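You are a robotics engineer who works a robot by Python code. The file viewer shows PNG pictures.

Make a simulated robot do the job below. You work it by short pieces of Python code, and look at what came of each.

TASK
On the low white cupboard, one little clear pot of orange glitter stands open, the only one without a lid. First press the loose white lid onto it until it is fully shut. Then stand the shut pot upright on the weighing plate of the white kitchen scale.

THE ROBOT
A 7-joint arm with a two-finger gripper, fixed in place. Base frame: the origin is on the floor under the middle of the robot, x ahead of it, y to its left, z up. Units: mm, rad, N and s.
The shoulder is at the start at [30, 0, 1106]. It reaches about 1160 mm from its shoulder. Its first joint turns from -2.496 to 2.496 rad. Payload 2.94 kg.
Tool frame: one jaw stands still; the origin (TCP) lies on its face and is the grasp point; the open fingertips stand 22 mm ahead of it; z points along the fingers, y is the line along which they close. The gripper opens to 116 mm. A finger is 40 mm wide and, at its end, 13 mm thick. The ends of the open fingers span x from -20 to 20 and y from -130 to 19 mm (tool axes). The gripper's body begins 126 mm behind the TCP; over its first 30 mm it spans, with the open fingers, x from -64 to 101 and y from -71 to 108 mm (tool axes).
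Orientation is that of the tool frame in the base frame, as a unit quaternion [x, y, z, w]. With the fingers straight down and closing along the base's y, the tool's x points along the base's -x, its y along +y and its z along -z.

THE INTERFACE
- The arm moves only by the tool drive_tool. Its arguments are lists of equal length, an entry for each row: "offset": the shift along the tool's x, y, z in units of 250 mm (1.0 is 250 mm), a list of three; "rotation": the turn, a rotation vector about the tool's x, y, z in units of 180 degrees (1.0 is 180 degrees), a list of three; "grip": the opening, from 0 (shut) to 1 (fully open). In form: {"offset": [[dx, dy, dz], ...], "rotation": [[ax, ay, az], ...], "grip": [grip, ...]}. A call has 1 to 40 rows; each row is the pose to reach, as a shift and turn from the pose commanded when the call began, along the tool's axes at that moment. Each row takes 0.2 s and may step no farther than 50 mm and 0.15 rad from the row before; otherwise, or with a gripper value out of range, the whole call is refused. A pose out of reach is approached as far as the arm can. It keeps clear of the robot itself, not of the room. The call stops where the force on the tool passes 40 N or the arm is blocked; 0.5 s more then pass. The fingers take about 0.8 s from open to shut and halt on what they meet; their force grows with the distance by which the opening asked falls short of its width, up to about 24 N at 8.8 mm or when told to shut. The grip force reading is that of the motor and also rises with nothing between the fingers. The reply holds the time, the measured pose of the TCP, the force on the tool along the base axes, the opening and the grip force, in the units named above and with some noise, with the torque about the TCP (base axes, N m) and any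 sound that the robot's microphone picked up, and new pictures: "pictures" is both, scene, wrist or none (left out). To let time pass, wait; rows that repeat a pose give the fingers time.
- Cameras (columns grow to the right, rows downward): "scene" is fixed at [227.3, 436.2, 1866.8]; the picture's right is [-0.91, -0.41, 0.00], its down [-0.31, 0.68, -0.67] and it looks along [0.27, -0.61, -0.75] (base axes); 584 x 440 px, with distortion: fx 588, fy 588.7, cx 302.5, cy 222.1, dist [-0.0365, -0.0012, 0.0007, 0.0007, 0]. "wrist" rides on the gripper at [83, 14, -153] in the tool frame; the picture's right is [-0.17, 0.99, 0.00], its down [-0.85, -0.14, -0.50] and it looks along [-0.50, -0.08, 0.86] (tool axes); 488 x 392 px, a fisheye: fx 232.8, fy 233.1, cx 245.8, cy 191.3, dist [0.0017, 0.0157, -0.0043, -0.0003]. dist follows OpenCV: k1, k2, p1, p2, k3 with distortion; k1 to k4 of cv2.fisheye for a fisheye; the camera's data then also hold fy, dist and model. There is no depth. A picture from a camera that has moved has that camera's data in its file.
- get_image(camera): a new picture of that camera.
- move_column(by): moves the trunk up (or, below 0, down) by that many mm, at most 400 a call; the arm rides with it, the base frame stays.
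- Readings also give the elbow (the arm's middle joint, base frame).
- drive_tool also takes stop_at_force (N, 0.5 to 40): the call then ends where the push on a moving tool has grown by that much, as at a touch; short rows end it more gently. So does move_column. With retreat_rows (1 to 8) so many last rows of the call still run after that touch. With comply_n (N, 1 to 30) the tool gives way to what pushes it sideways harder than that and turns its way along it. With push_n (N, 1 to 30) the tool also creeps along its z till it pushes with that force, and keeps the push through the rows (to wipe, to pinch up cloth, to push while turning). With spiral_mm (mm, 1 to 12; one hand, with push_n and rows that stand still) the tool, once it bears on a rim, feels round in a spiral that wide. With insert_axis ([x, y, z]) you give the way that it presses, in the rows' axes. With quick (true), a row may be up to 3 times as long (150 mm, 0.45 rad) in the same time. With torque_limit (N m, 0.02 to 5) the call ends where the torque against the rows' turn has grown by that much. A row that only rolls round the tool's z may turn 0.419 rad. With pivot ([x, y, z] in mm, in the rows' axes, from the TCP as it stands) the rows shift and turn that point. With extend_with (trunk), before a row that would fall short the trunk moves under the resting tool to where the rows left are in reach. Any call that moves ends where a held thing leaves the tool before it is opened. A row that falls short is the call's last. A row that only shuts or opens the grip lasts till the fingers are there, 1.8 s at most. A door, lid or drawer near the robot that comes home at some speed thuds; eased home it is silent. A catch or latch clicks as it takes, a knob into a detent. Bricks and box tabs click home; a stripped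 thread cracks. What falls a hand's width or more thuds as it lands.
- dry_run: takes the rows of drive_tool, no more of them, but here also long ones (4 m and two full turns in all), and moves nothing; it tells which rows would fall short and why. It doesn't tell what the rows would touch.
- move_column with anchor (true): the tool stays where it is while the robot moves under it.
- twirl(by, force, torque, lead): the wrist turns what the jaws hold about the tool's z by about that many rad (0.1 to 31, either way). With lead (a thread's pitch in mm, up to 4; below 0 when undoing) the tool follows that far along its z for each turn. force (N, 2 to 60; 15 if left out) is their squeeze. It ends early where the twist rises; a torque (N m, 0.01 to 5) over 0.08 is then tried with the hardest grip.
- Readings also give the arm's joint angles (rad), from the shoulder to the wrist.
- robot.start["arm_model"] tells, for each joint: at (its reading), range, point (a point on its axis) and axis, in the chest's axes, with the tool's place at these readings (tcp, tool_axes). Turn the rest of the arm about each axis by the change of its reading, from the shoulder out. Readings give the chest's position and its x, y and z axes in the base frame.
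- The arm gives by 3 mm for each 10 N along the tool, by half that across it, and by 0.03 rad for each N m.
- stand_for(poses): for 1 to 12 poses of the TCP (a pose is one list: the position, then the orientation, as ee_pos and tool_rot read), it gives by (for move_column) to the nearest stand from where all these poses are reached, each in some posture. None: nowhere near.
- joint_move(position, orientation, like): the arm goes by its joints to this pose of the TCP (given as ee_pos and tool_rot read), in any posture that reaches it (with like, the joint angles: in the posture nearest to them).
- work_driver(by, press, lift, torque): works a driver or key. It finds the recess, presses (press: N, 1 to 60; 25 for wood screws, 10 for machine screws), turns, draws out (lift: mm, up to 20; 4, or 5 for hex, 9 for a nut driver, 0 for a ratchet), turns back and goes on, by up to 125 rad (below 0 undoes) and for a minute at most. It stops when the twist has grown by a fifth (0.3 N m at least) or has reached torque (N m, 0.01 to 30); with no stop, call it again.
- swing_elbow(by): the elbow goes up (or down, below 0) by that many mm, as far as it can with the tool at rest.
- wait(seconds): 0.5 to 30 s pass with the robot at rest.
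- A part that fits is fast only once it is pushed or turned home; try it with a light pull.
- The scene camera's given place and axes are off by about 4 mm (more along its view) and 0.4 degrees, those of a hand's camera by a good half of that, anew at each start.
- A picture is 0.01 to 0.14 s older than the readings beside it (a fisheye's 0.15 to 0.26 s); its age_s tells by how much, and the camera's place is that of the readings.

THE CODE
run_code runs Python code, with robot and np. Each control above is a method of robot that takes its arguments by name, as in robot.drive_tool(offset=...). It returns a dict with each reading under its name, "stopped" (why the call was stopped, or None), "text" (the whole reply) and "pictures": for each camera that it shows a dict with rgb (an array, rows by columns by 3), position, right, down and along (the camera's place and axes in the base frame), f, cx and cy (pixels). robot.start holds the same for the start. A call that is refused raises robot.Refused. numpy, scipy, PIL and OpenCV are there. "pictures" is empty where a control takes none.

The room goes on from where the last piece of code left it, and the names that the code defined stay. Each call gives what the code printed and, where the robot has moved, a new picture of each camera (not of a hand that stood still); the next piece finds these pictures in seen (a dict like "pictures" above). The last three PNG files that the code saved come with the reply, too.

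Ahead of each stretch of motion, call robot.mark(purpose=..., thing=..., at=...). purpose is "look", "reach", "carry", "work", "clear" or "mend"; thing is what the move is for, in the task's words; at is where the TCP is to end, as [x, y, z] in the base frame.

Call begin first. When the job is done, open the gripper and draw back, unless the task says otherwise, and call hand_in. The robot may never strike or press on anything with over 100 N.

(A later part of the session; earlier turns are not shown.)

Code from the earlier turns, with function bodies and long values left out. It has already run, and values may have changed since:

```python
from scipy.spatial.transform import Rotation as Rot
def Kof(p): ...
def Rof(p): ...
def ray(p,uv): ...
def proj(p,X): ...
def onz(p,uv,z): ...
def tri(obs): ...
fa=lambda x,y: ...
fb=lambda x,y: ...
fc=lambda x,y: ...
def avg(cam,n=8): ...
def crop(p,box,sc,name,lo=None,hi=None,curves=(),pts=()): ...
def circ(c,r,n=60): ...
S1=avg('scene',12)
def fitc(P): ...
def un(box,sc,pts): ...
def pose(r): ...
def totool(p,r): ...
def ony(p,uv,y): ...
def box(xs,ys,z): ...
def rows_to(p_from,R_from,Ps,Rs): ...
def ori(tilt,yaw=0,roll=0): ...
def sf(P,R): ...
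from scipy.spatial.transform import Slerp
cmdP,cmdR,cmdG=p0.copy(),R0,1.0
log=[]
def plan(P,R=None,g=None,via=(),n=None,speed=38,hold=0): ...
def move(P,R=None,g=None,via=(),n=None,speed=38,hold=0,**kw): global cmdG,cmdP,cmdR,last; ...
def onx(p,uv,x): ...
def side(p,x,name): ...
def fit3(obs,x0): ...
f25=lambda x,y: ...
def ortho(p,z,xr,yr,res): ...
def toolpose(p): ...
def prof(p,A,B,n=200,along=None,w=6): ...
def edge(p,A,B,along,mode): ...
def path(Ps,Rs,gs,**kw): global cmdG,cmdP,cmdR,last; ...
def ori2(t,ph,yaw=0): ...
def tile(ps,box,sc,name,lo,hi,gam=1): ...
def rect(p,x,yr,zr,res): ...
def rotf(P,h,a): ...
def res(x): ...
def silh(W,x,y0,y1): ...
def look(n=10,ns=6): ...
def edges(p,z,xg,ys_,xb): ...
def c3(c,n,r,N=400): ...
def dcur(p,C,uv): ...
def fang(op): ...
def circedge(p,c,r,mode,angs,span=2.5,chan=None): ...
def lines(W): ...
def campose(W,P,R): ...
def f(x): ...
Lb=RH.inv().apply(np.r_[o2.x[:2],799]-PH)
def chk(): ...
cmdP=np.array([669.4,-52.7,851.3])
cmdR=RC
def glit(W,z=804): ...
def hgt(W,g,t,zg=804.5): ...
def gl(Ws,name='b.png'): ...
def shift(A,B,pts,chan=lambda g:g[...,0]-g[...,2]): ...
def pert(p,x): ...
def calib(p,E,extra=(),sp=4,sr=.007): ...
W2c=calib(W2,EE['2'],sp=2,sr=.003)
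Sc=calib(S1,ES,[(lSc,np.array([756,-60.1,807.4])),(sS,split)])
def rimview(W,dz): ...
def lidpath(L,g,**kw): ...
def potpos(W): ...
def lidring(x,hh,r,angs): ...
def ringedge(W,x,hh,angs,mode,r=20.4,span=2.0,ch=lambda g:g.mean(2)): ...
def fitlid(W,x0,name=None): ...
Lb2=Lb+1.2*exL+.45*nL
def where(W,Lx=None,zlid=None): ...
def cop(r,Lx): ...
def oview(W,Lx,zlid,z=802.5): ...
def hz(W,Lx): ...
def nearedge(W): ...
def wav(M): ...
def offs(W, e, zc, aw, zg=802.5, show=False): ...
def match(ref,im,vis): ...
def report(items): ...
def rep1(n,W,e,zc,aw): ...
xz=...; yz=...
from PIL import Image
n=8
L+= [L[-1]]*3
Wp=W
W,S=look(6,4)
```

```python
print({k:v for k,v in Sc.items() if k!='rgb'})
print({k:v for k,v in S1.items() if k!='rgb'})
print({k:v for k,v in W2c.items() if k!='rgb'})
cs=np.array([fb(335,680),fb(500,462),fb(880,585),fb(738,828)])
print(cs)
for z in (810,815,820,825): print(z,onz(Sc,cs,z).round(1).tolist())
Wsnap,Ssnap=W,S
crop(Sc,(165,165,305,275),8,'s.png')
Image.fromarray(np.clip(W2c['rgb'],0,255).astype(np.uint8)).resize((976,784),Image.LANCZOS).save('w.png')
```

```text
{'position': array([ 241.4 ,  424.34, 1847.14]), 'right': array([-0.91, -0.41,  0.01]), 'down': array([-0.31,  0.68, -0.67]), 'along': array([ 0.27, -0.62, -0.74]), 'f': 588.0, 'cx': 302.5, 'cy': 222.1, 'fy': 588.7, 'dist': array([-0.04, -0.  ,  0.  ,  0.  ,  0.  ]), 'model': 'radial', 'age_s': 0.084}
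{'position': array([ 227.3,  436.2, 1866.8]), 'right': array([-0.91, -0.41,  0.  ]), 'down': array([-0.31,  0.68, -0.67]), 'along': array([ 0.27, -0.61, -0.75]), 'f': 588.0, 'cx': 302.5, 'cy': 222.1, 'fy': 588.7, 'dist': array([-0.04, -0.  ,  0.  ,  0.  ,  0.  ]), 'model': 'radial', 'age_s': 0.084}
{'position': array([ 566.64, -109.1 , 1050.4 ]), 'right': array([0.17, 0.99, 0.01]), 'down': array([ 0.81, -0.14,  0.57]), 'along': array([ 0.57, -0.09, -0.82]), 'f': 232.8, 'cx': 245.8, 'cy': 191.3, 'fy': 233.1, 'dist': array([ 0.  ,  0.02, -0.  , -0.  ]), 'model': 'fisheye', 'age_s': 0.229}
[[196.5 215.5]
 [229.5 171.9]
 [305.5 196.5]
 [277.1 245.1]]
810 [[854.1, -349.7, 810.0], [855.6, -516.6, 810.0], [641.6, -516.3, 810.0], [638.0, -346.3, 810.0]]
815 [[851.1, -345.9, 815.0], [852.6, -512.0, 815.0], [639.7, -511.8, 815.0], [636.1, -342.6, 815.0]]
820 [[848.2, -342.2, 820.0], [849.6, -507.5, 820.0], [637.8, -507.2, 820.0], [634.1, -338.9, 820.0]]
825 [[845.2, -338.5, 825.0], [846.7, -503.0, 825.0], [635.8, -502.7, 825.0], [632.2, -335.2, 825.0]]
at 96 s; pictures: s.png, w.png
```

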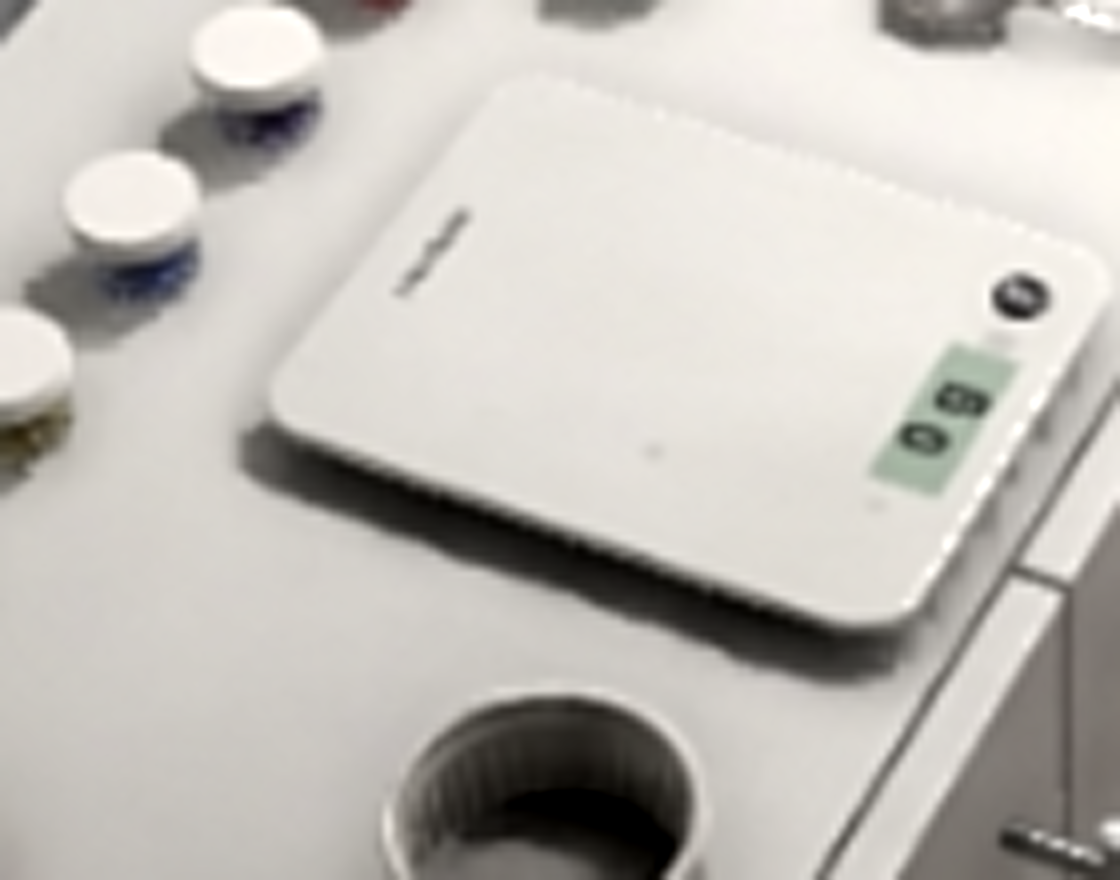

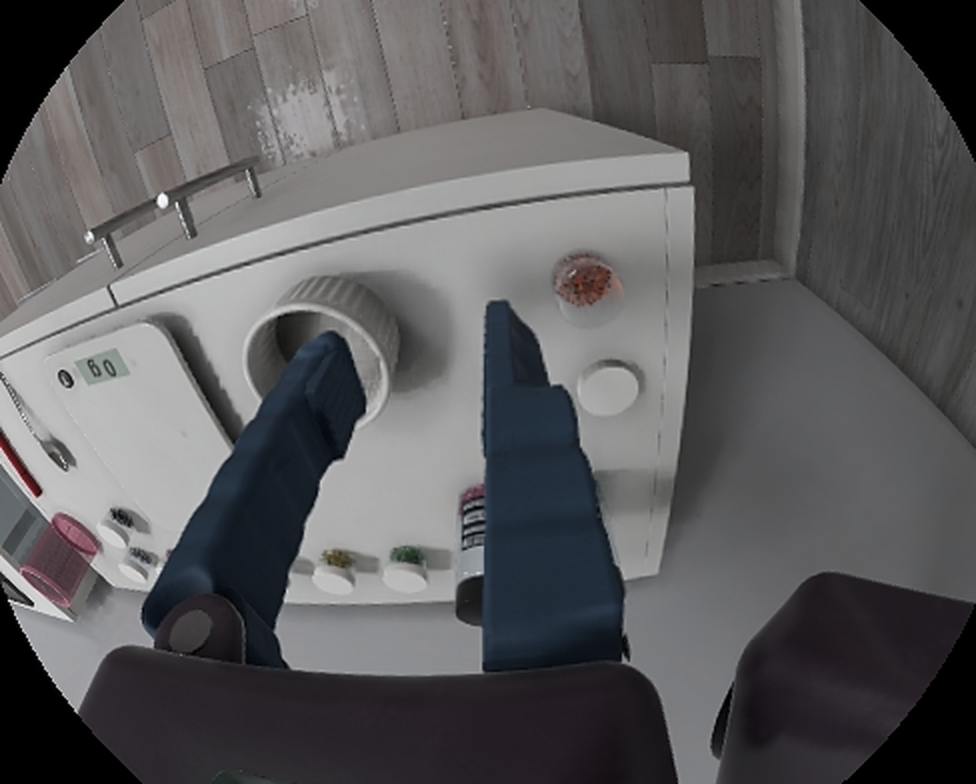

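```python
fs=lambda x,y:np.array([165+x/8-.5,165+y/8-.5]); fw=lambda x,y:np.array([x/2-.5,y/2-.5])
for a,b in [((1021,297),(66,379)),((654,451),(184,434)),((954,343),(88,385)),((1019,364),(75,360)),((938,497),(117,347)),((868,475),(129,374))]:
    print(tri([(Sc,fs(*a)),(W2c,fw(*b))]))
print('logo',onz(Sc,fs(432,253),816))
P,R=toolpose(Wsnap);print('lid bottom',P+R.apply(Lb2), pose(last)[0]+pose(last)[1].apply(Lb2), 'cmd',cmdP+cmdR.apply(Lb2))
print(where(Wsnap,zlid=822), lines(Wsnap))
# reach with the present grip, any yaw
for yaw in np.arange(-3,3.2,.5):
    R=ori2(-.133,.11,yaw);P=np.array([750,-426,840])-R.apply(Lb2);print(round(yaw,1),sf(P,R),end='; ')
print()
for t in (.3,.35,.4,.45,.5):
    R=ori2(t,.055,-.5)
    print(t,sf([760,-408,850],R),sf([760,-408,890],R),sf([703,-55,833],ori2(t,.055,0)))
```

```text
(array([ 660.86, -479.05,  818.58]), [array([0., 0.]), array([0., 0.])])
(array([ 733.16, -377.73,  817.8 ]), [array([ 0.2, -0. ]), array([0.2, 0.2])])
(array([ 671.06, -452.64,  819.25]), [array([-0., -0.]), array([-0., -0.])])
(array([ 649.14, -454.02,  817.32]), [array([0.4, 0.3]), array([0.1, 0.7])])
(array([ 649.62, -396.94,  816.05]), [array([0.2, 0.1]), array([0. , 0.3])])
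(array([ 669.08, -390.02,  824.09]), [array([0., 0.]), array([0. , 0.1])])
logo [ 834.71 -423.52  816.  ]
lid bottom [704.71 -74.16 819.49] [705.39 -73.87 821.04] cmd [704.15 -74.56 810.77]
[ 30.1   -2.47 822.  ] {'gap': (15, 625.3), 'side': (11, -1.5), 'back': (5, 1022.2)}
-3.0 None; -2.5 None; -2.0 None; -1.5 None; -1.0 None; -0.5 None; 0.0 None; 0.5 None; 1.0 None; 1.5 None; 2.0 None; 2.5 None; 3.0 None; 
0.3 None None 0.0
0.35 -100.0 0.0 0.0
0.4 0.0 0.0 0.0
0.45 0.0 0.0 0.0
0.5 0.0 0.0 0.0
at 96 s; pictures: scene, wrist
```

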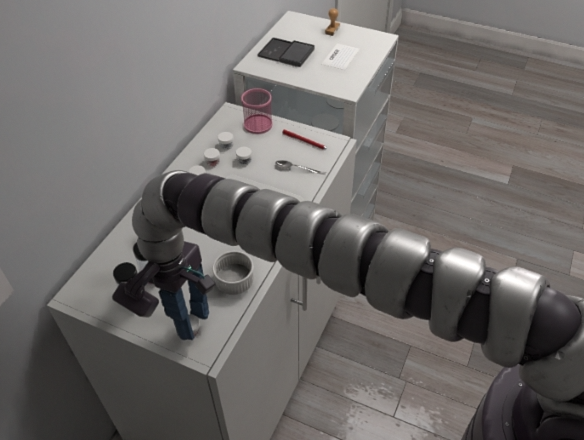

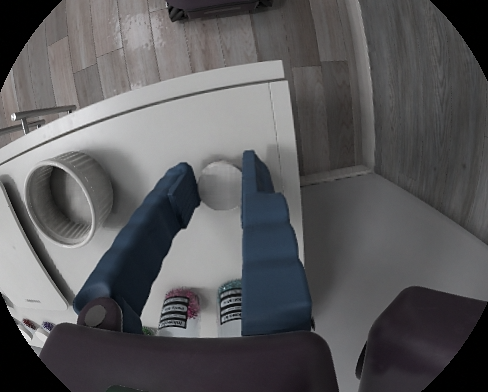

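```python
Cl=np.array([705.3,-74.4,826.])
Rg=ori2(.45,.055,0); Lg=np.array([0,-20.4,6.5]); Pg=Cl-Rg.apply(Lg)
print(Pg)
x0,y0=xz-1.3,yz-1.0
Ps=[];Rs=[];gs=[]
for u in (.3,.7,1.,1.):
    R=ori2(-.133,.127+(.110-.127)*u);Rs.append(R);Ps.append(np.array([x0-.3*u,y0+.2*u,810.5+9.6*u])-R.apply(Lb));gs.append(.2)
gs[-1]=.36
Pa,Ra=Ps[-1],Rs[-1]
for dy,g in ((.5,.45),(2,.5),(3.5,.5)):
    Ps.append(Pa+[0,dy,0]);Rs.append(Ra);gs.append(g)
La=Ra.inv().apply(Cl-Ps[-1]);Le=Lg+[0,-3.5,0]
print(La,Le)
n=9
sl=Slerp([0,1],Rot.concatenate([Ra,Rg]))
for i in range(1,n+1):
    t=i/n;u=3*t*t-2*t**3
    R=sl(min(u,1));Rs.append(R);Ps.append(Cl-R.apply(La+(Le-La)*u));gs.append(.5)
for i in range(2): Ps.append(Ps[-1]);Rs.append(Rs[-1]);gs.append(.5)
for P,R in zip(Ps,Rs): print(P.round(1), min((P+R.apply([sx,0,22]))[2] for sx in (-20,20)).round(1))
o,ro=rows_to(cmdP,cmdR,Ps,Rs)
d=robot.dry_run(offset=o,rotation=ro,grip=gs);print(d['text'])
```

```text
[702.47 -54.35 832.97]
[ -6.82 -24.03  14.57] [  0.  -23.9   6.5]
[700.7 -56.1 837.4] 813.1
[700.6 -55.9 841.1] 816.8
[700.5 -55.7 843.9] 819.6
[700.5 -55.7 843.9] 819.6
[700.5 -55.2 843.9] 819.6
[700.5 -53.7 843.9] 819.6
[700.5 -52.2 843.9] 819.6
[700.4 -52.1 843.4] 819.5
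[700.1 -52.  842.3] 819.3
[699.9 -51.7 840.6] 818.4
[700.  -51.5 838.7] 814.8
[700.4 -51.2 836.9] 811.3
[701.  -51.1 835.3] 808.5
[701.7 -50.9 834.1] 806.4
[702.2 -50.9 833.4] 805.1
[702.5 -50.9 833.2] 804.7
[702.5 -50.9 833.2] 804.7
[702.5 -50.9 833.2] 804.7
every row is in reach
at 96 s; pictures: scene, wrist
```

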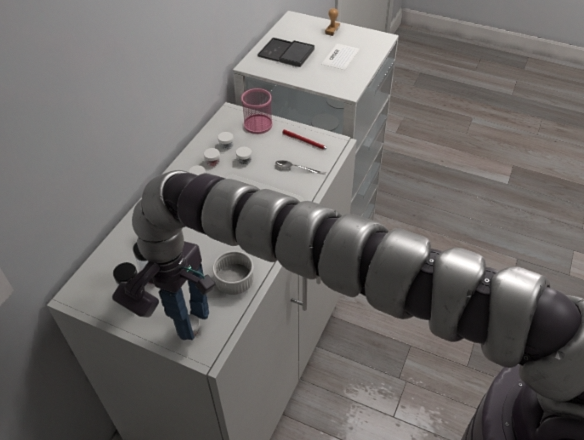

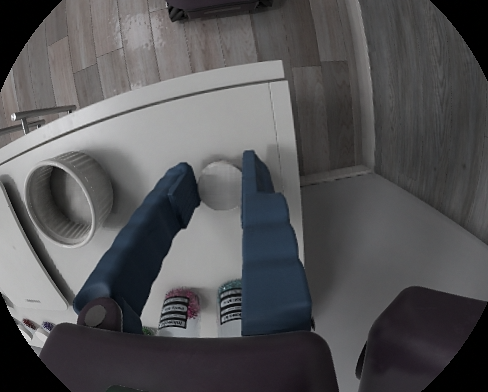

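```python
Ps,Rs,gs=Ps[:7],Rs[:7],gs[:7]
n=11
for i in range(1,n+1):
    t=i/n;u=3*t*t-2*t**3
    R=sl(min(u,1));Rs.append(R);Ps.append(Cl-R.apply(La+(Le-La)*u));gs.append(.5)
for i in range(2): Ps.append(Ps[-1]);Rs.append(Rs[-1]);gs.append(.5)
robot.mark(purpose='reach',thing='shut pot of orange glitter',at=[float(v) for v in Pg.round(1)])
r=path(Ps,Rs,gs)
W,S=look(8,4)
print(lines(W))
crop(W,(165,130,275,235),9,'w.png',curves=[proj(W,circ([*Cl[:2],830],20.35)),proj(W,circ([*Cl[:2],799],18.7))])
crop(S,(160,290,220,350),15,'s.png')
```

```text
time: 101.0
ee_pos: [700.3, -51.3, 833.1]
tool_rot: [0.007, 0.974, 0.028, 0.225]
wrist_force: [-0.7, 0.0, 0.5]
mean force: [0.23, -0.13, -0.07]
wrist_torque: [-0.05, -0.01, 0.02]
grip_width: 57.3
grasp_force: 0.1
joint angles: [-0.157, 0.389, 0.291, 0.365, 0.333, 0.019, -0.749]
elbow: [458.1, -73.4, 1305.3]
joints allow a turn about the tool's z of: [4.712, -2.618]
trunk travel left (down, up): [-287.0, 203.0]
chest position: [3.4, -0.1, 1193.0]
chest axes: [[1.0, -0.0001, -0.0022], [0.0001, 1.0, 0.0003], [0.0022, -0.0003, 1.0]]
cam-derived TCP [700.82 -52.29 833.03] [0.0567, -0.4539, -0.0109]
{'gap': (12, 623.6), 'side': (14, -2.7), 'back': (22, 1019.2)}
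at 101 s; pictures: scene, wrist, w.png, s.png
```

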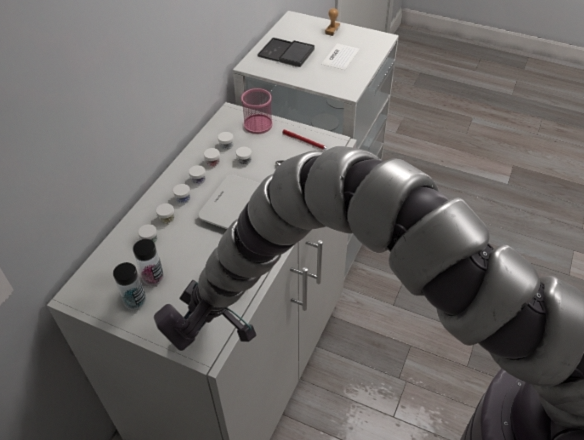

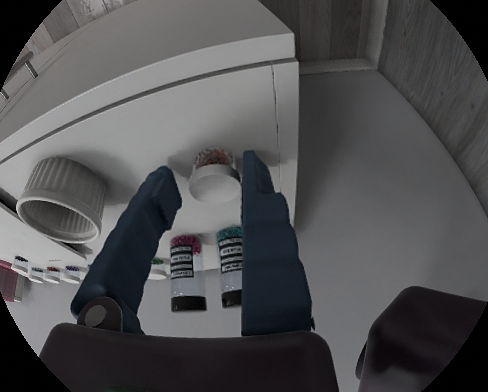

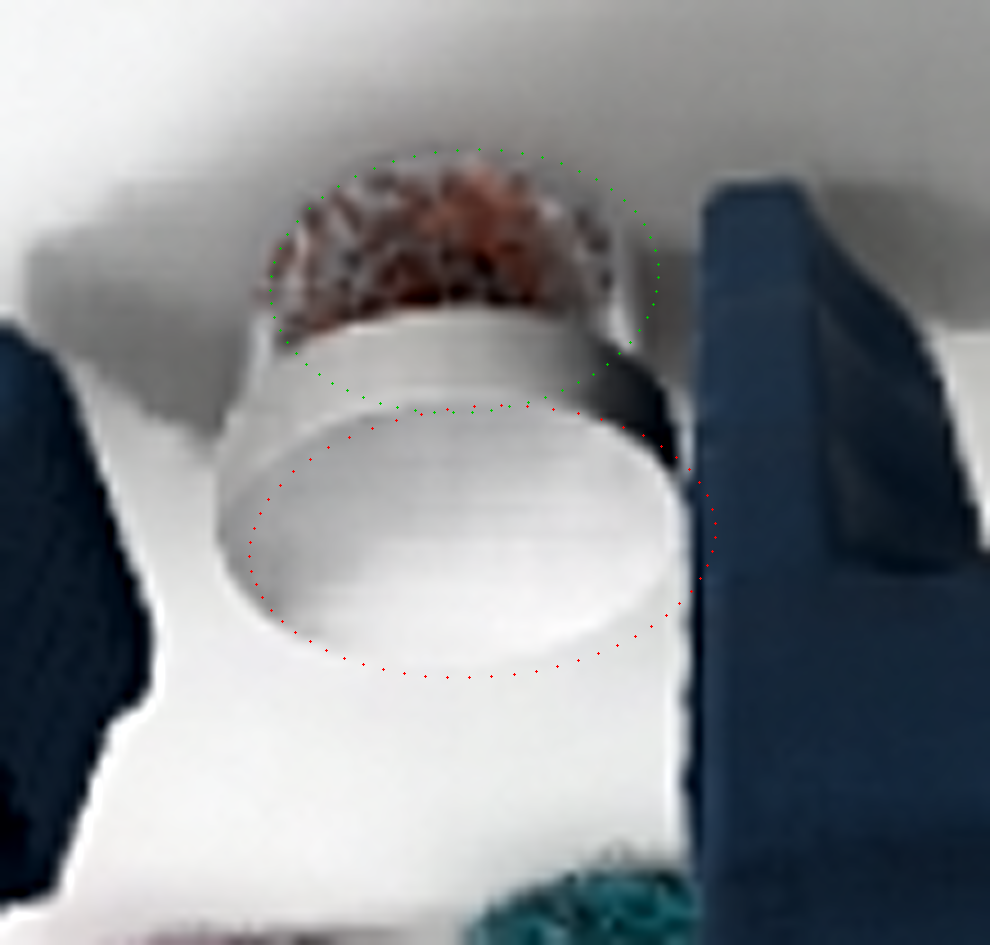

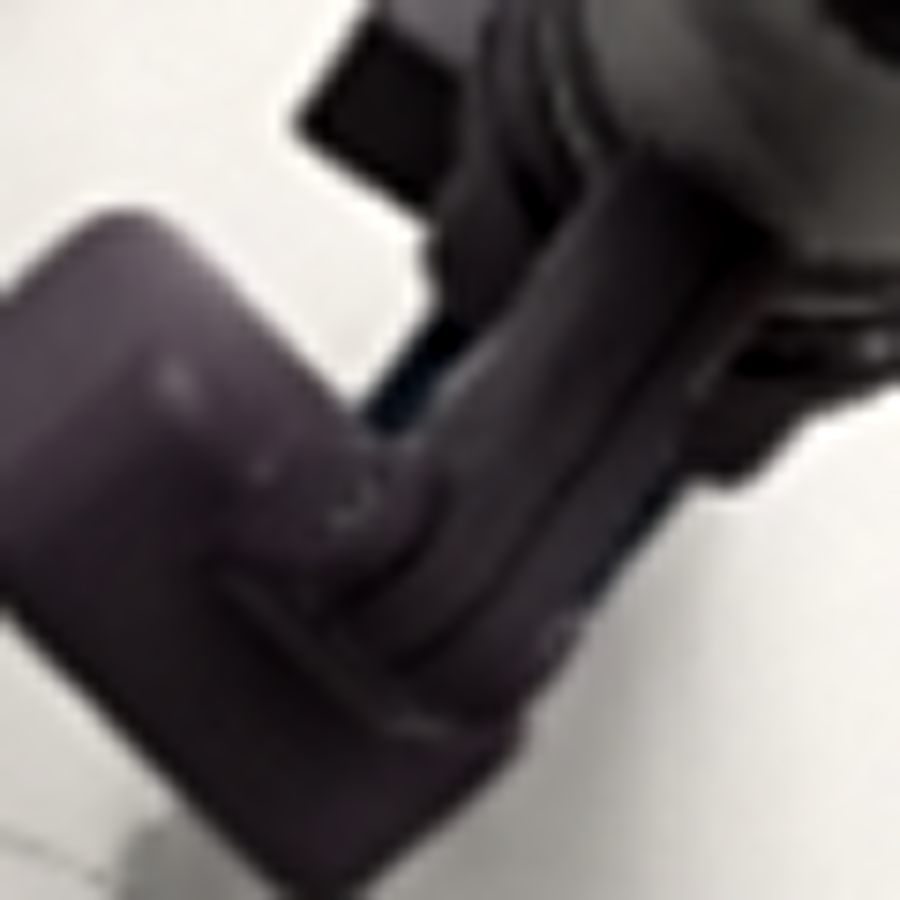

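```python
Wopen=W
fc=lambda x,y:np.array([165+x/9-.5,130+y/9-.5])
uv=np.array([fc(*q) for q in [(218,535),(250,470),(330,420),(450,398),(560,405),(640,440),(682,500),(660,585),(570,648),(450,668),(340,652),(260,608)]])
c,rr,sd=fitc(onz(W,uv,830));print(c,rr,sd)
P,R=toolpose(W);Lnow=R.inv().apply(np.r_[c,826]-P);print(Lnow)
sh=cmdR.apply(Lnow-np.array([0,-20.9,6.5]));sh[2]=-0.2;print(sh)
Pg=cmdP+sh
robot.mark(purpose='reach',thing='shut pot of orange glitter',at=[float(v) for v in Pg.round(1)])
Ps=[cmdP+sh*u for u in (.3,.7,1,1,1,1,1)];gs=[.47,.43,.39,.35,.29,.29,.29]
r=path(Ps,[cmdR]*len(Ps),gs)
W,S=look(4,2)
tile([Wopen,W],(165,130,275,235),6,'w.png',20,170)
```

```text
[702.92 -76.31] 20.127023714580044 0.32557523816856265
[  0.64 -24.38   5.97]
[-0.81 -3.48 -0.2 ]
time: 103.1
ee_pos: [701.6, -55.4, 834.8]
tool_rot: [0.006, 0.974, 0.029, 0.224]
wrist_force: [-0.2, -1.0, 0.6]
mean force: [0.07, -0.15, 0.8]
wrist_torque: [-0.03, -0.01, -0.04]
grip_width: 40.4
grasp_force: 19.3
joint angles: [-0.148, 0.389, 0.29, 0.365, 0.33, 0.021, -0.749]
elbow: [459.2, -72.1, 1306.5]
joints allow a turn about the tool's z of: [4.712, -2.618]
trunk travel left (down, up): [-287.0, 203.0]
chest position: [3.2, -0.1, 1193.1]
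chest axes: [[1.0, 0.0, -0.0021], [0.0, 1.0, 0.0003], [0.0021, -0.0003, 1.0]]
cam-derived TCP [700.78 -54.49 833.61] [0.0595, -0.4525, -0.0115]
at 103 s; pictures: scene, wrist, w.png
```

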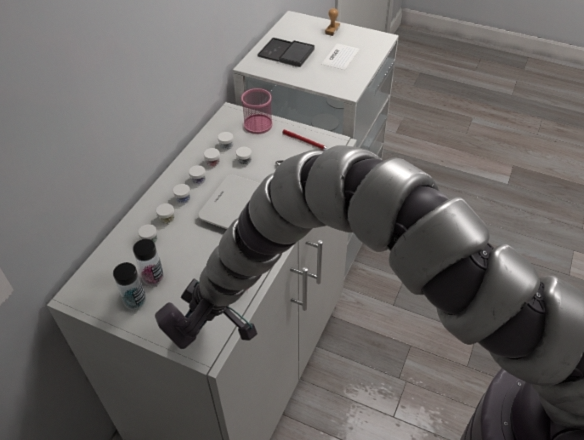

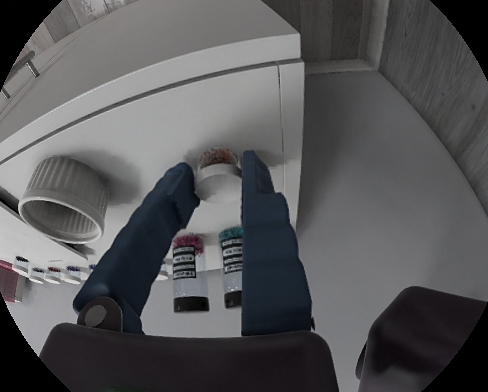

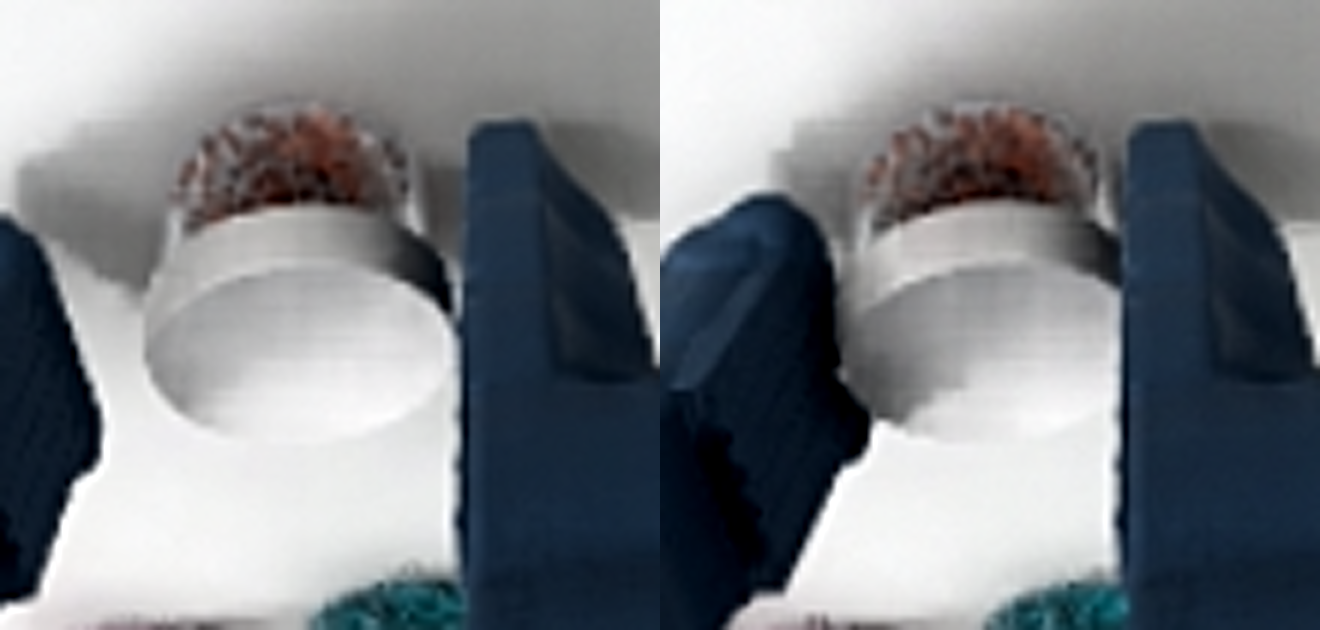

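```python
Wg=W;Pg=cmdP.copy()
robot.mark(purpose='carry',thing='shut pot of orange glitter',at=[759,-406,852])
r=move(cmdP+[0,0,15],n=4,hold=2)
W,S=look(4,2)
tile([Wg,W],(165,115,275,235),6,'w.png',20,170)
```

```text
time: 105.2
ee_pos: [701.3, -55.9, 850.3]
tool_rot: [0.005, 0.974, 0.029, 0.224]
wrist_force: [0.4, -0.2, 0.2]
mean force: [-0.08, 0.03, -0.06]
wrist_torque: [0.0, 0.01, -0.02]
grip_width: 40.4
grasp_force: 18.8
joint angles: [-0.087, 0.379, 0.234, 0.374, 0.337, 0.023, -0.7]
elbow: [458.8, -74.5, 1323.5]
joints allow a turn about the tool's z of: [4.538, -2.793]
trunk travel left (down, up): [-287.0, 203.0]
chest position: [3.4, -0.1, 1193.1]
chest axes: [[1.0, 0.0, -0.0022], [0.0, 1.0, 0.0003], [0.0022, -0.0003, 1.0]]
cam-derived TCP [701.29 -55.23 848.56] [0.0571, -0.4485, -0.0093]
at 105 s; pictures: scene, wrist, w.png
```

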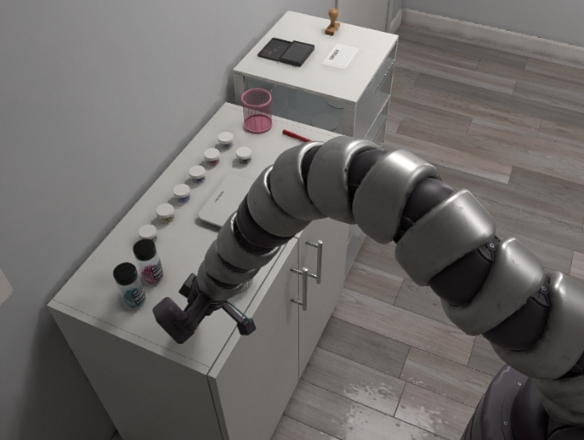

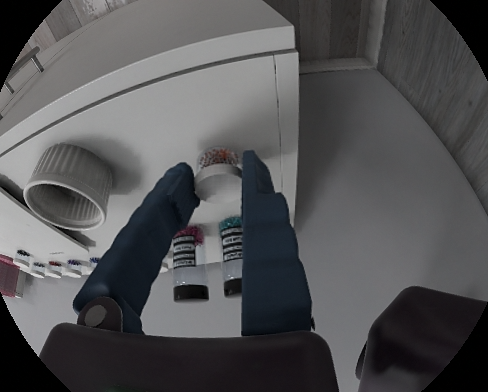

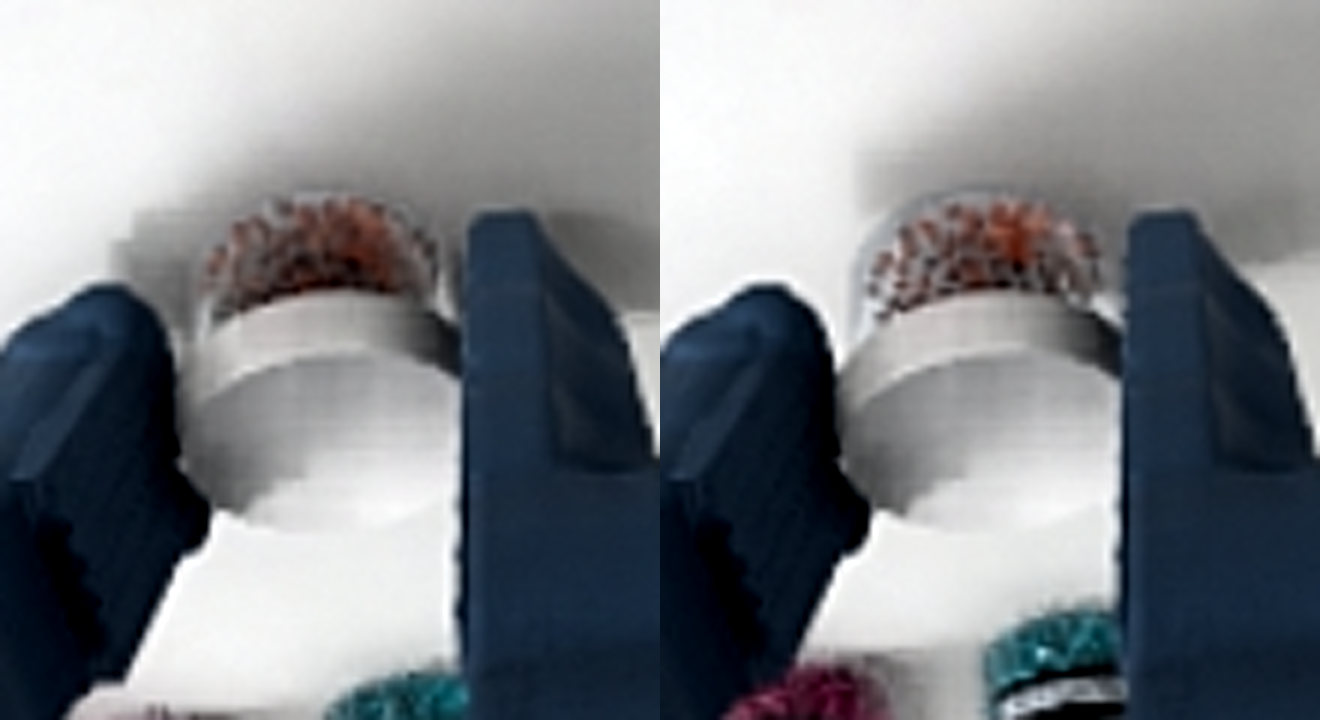

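```python
Wl=W
Rp=ori2(.45,.055,-.5);Pp=np.array([752,-425,845.])-Rp.apply(Lg);print(Pp)
via=[(704,-72,888),(718,-170,915),(744,-320,908),(756,-392,884)]
a,_,_,PP=plan(Pp+[0,0,9],Rp,via=via,n=18,hold=2)
print(PP.round(0).tolist())
d=robot.dry_run(**a);print(d['text'])
if 'every row' in d['text']:
    robot.mark(purpose='carry',thing='shut pot of orange glitter',at=[float(v) for v in Pp.round(1)])
    r=move(Pp+[0,0,9],Rp,via=via,n=18,hold=2)
    W,S=look(6,4)
    tile([Wl,W],(165,115,275,235),6,'w2.png',20,190)
    crop(W,(0,0,488,392),2,'w.png',curves=[proj(W,np.array([[660.9,-479,818.5],[733.2,-377.7,818],[834,-423,818]])),proj(W,circ([752,-425,818],18.7))])
    crop(S,(165,140,325,275),7,'s.png')
```

```text
[ 759.13 -406.05  851.97]
[[702.0, -55.0, 852.0], [702.0, -59.0, 862.0], [703.0, -65.0, 877.0], [705.0, -76.0, 893.0], [707.0, -96.0, 905.0], [711.0, -124.0, 912.0], [716.0, -158.0, 915.0], [722.0, -192.0, 915.0], [727.0, -225.0, 914.0], [733.0, -257.0, 913.0], [739.0, -288.0, 911.0], [744.0, -320.0, 908.0], [749.0, -349.0, 904.0], [753.0, -374.0, 897.0], [756.0, -390.0, 886.0], [758.0, -400.0, 873.0], [759.0, -404.0, 864.0], [759.0, -406.0, 861.0], [759.0, -406.0, 861.0], [759.0, -406.0, 861.0]]
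every row is in reach
time: 110.4
ee_pos: [757.3, -404.4, 861.7]
tool_rot: [0.248, 0.941, -0.029, 0.227]
wrist_force: [-0.3, 0.1, -0.1]
mean force: [0.04, -0.17, -0.08]
wrist_torque: [-0.04, 0.0, 0.0]
grip_width: 40.4
grasp_force: 19.3
joint angles: [0.464, 0.524, 0.049, 0.101, 0.124, 0.237, -0.124]
elbow: [458.1, -249.1, 1246.6]
joints allow a turn about the tool's z of: [3.142, -3.142]
trunk travel left (down, up): [-287.0, 203.0]
chest position: [1.9, -2.3, 1193.8]
chest axes: [[1.0, 0.0, -0.0023], [0.0, 1.0, 0.0015], [0.0023, -0.0015, 1.0]]
cam-derived TCP [ 758.19 -404.76  861.1 ] [-0.056, -0.4638, -0.5047]
at 110 s; pictures: scene, wrist, w2.png, w.png, s.png
```

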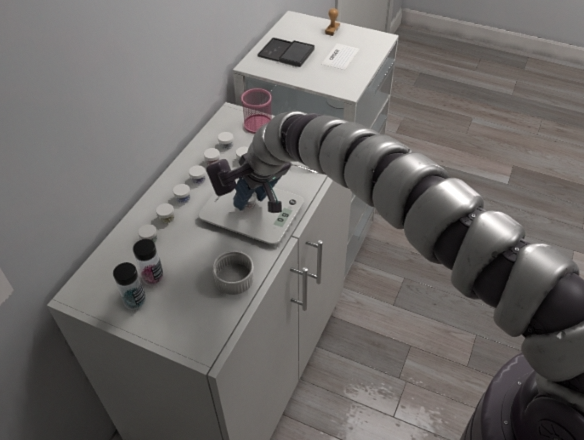

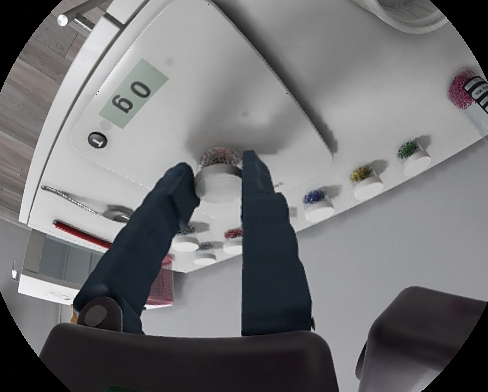

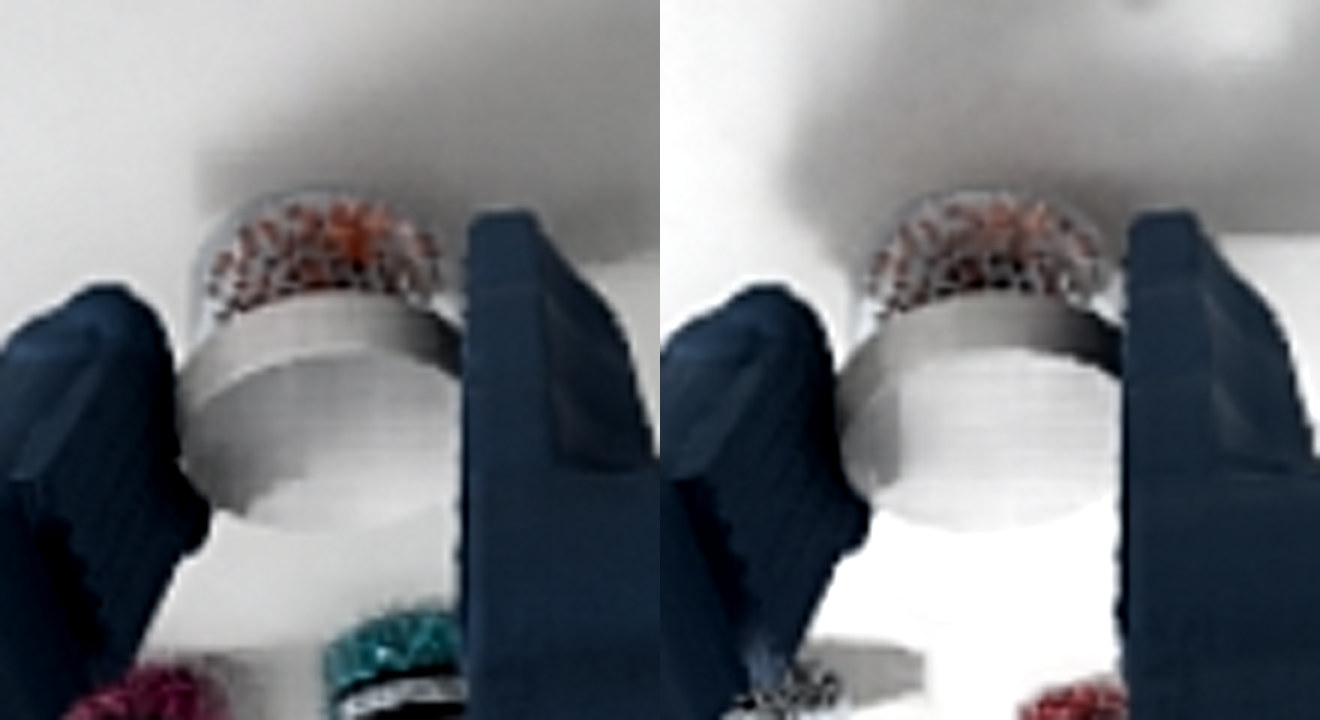

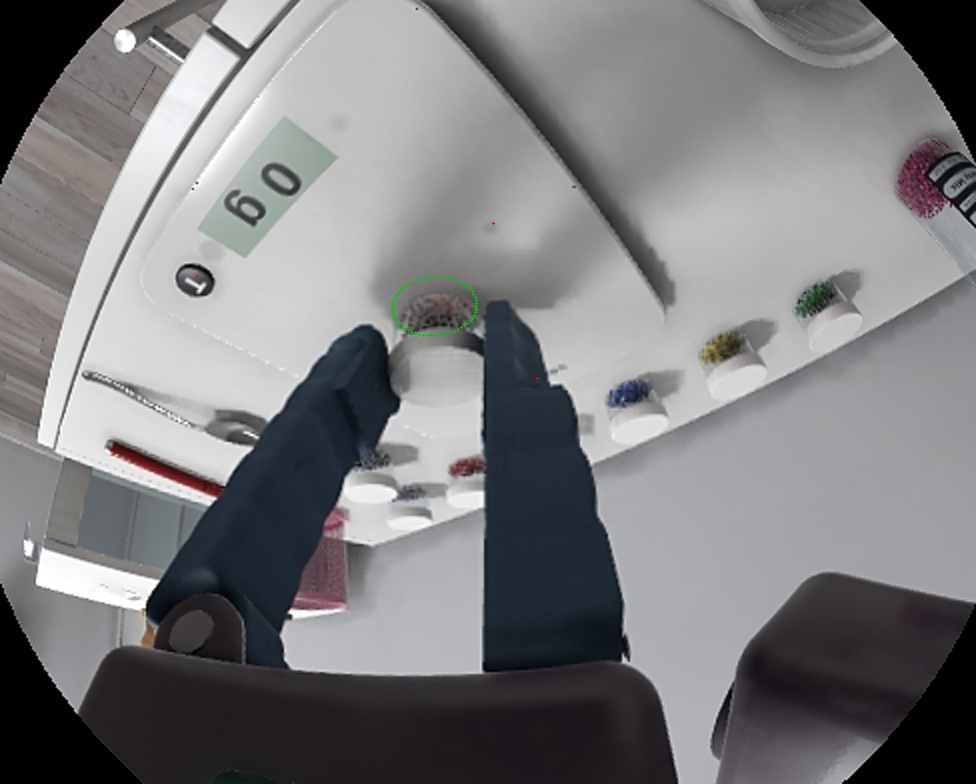

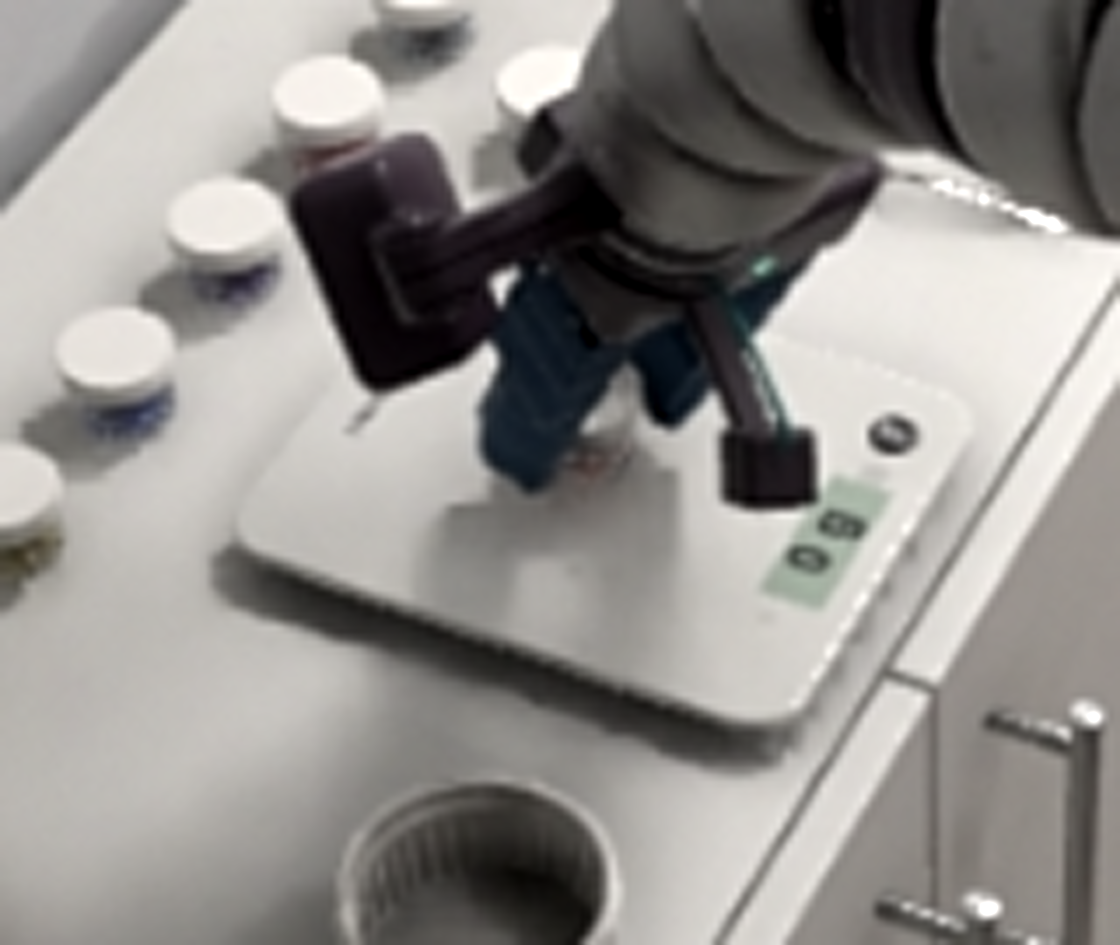

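```python
dz=[1.5,3.5,5.3,6.6,7.6,8.4,9.1,9.8,10.5,11.2,11.9,12.6,13.3]
Ps=[cmdP-[0,0,d] for d in dz]
r=path(Ps,[cmdR]*len(Ps),[.29]*len(Ps),stop_at_force=2.0)
print(r['stopped'])
W,S=look(4,2)
crop(W,(60,30,330,260),4,'w.png')
```

```text
time: 113.2
ee_pos: [758.1, -406.7, 853.1]
tool_rot: [0.248, 0.942, -0.028, 0.225]
wrist_force: [-0.1, -0.6, 1.1]
wrist_torque: [-0.02, -0.01, 0.02]
grip_width: 40.4
grasp_force: 19.2
joint angles: [0.466, 0.536, 0.049, 0.091, 0.126, 0.241, -0.122]
elbow: [460.1, -251.2, 1234.3]
joints allow a turn about the tool's z of: [3.142, -3.142]
trunk travel left (down, up): [-287.0, 203.0]
chest position: [1.8, -2.3, 1193.7]
chest axes: [[1.0, 0.0, -0.0023], [0.0001, 1.0, 0.0015], [0.0023, -0.0015, 1.0]]
stopped in row 11: the force on the tool changed by as much as was asked; the commanded pose now lies on the row's line, as far along as the tool got
stopped in row 11: the force on the tool changed by as much as was asked; the commanded pose now lies on the row's line, as far along as the tool got
cam-derived TCP [ 758.49 -406.74  851.03] [-0.0576, -0.4584, -0.505]
at 113 s; pictures: scene, wrist, w.png
```

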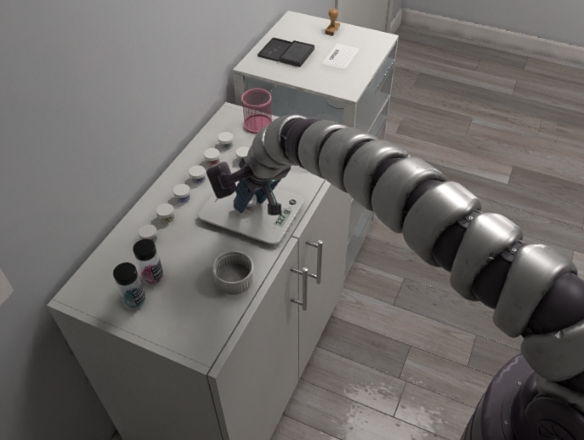

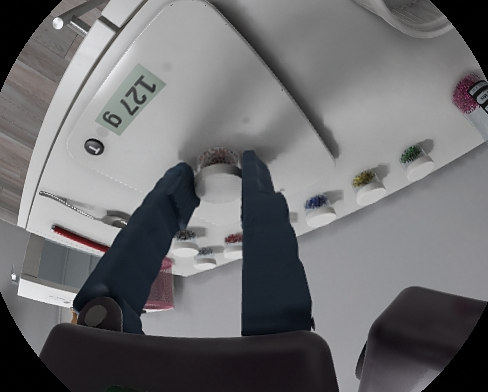

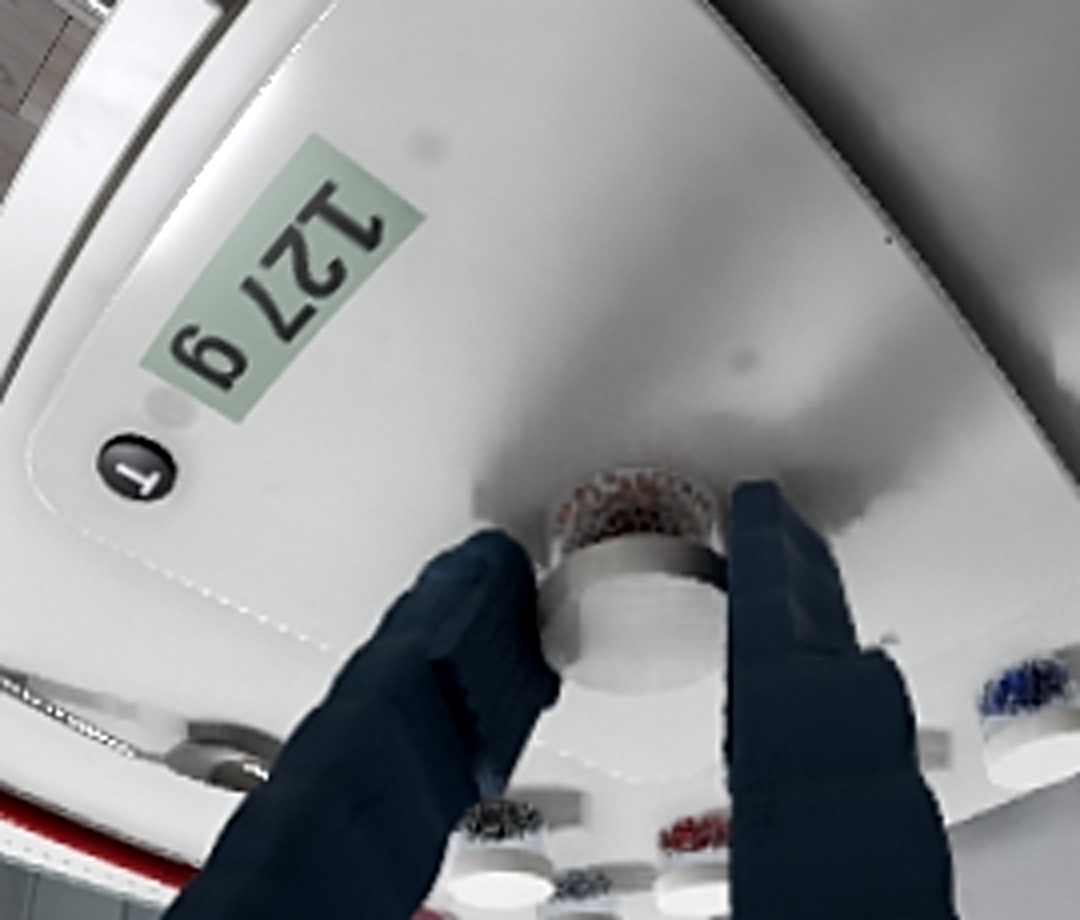

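```python
P0,R0=cmdP.copy(),cmdR
side=Rot.from_euler('z',-.5).apply([0,1,0]);back=R0.apply([0,0,-1])
end=P0+side*6+back*100+[0,0,15]
robot.mark(purpose='clear',thing='shut pot of orange glitter',at=[float(v) for v in end.round(1)])
Ps=[P0,P0+side*1.5,P0+side*4+[0,0,1],P0+side*6+back*4];gs=[.45,.52,.58,.6]
n=7
for i in range(1,n+1):
    t=i/n;u=3*t*t-2*t**3;Ps.append(Ps[3]+(end-Ps[3])*u);gs.append(.6)
Ps+=[end]*2;gs+=[.6]*2
r=path(Ps,[R0]*len(Ps),gs)
W,S=look(8,6)
crop(W,(0,0,488,392),2,'w.png')
c=proj(W,[752,-425,833]).astype(int)
crop(W,(c[0]-45,c[1]-40,c[0]+45,c[1]+40),11,'w2.png')
tile([Sc,S],(40,70,370,390),2,'s.png',0,220)
```

```text
time: 116.1
ee_pos: [719.5, -386.4, 955.5]
tool_rot: [0.248, 0.942, -0.027, 0.224]
wrist_force: [0.5, 0.4, -1.1]
mean force: [-0.23, -0.08, -0.03]
wrist_torque: [0.02, 0.0, 0.01]
grip_width: 70.8
grasp_force: 0.0
joint angles: [0.471, 0.405, 0.052, 0.22, 0.089, 0.201, -0.124]
elbow: [432.6, -241.4, 1357.6]
joints allow a turn about the tool's z of: [3.316, -3.142]
trunk travel left (down, up): [-287.0, 203.0]
chest position: [1.7, -2.2, 1193.7]
chest axes: [[1.0, 0.0, -0.0022], [0.0, 1.0, 0.0015], [0.0022, -0.0015, 1.0]]
cam-derived TCP [ 719.39 -386.06  954.4 ] [-0.0544, -0.4547, -0.5061]
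at 116 s; pictures: scene, wrist, w.png, w2.png, s.png
```

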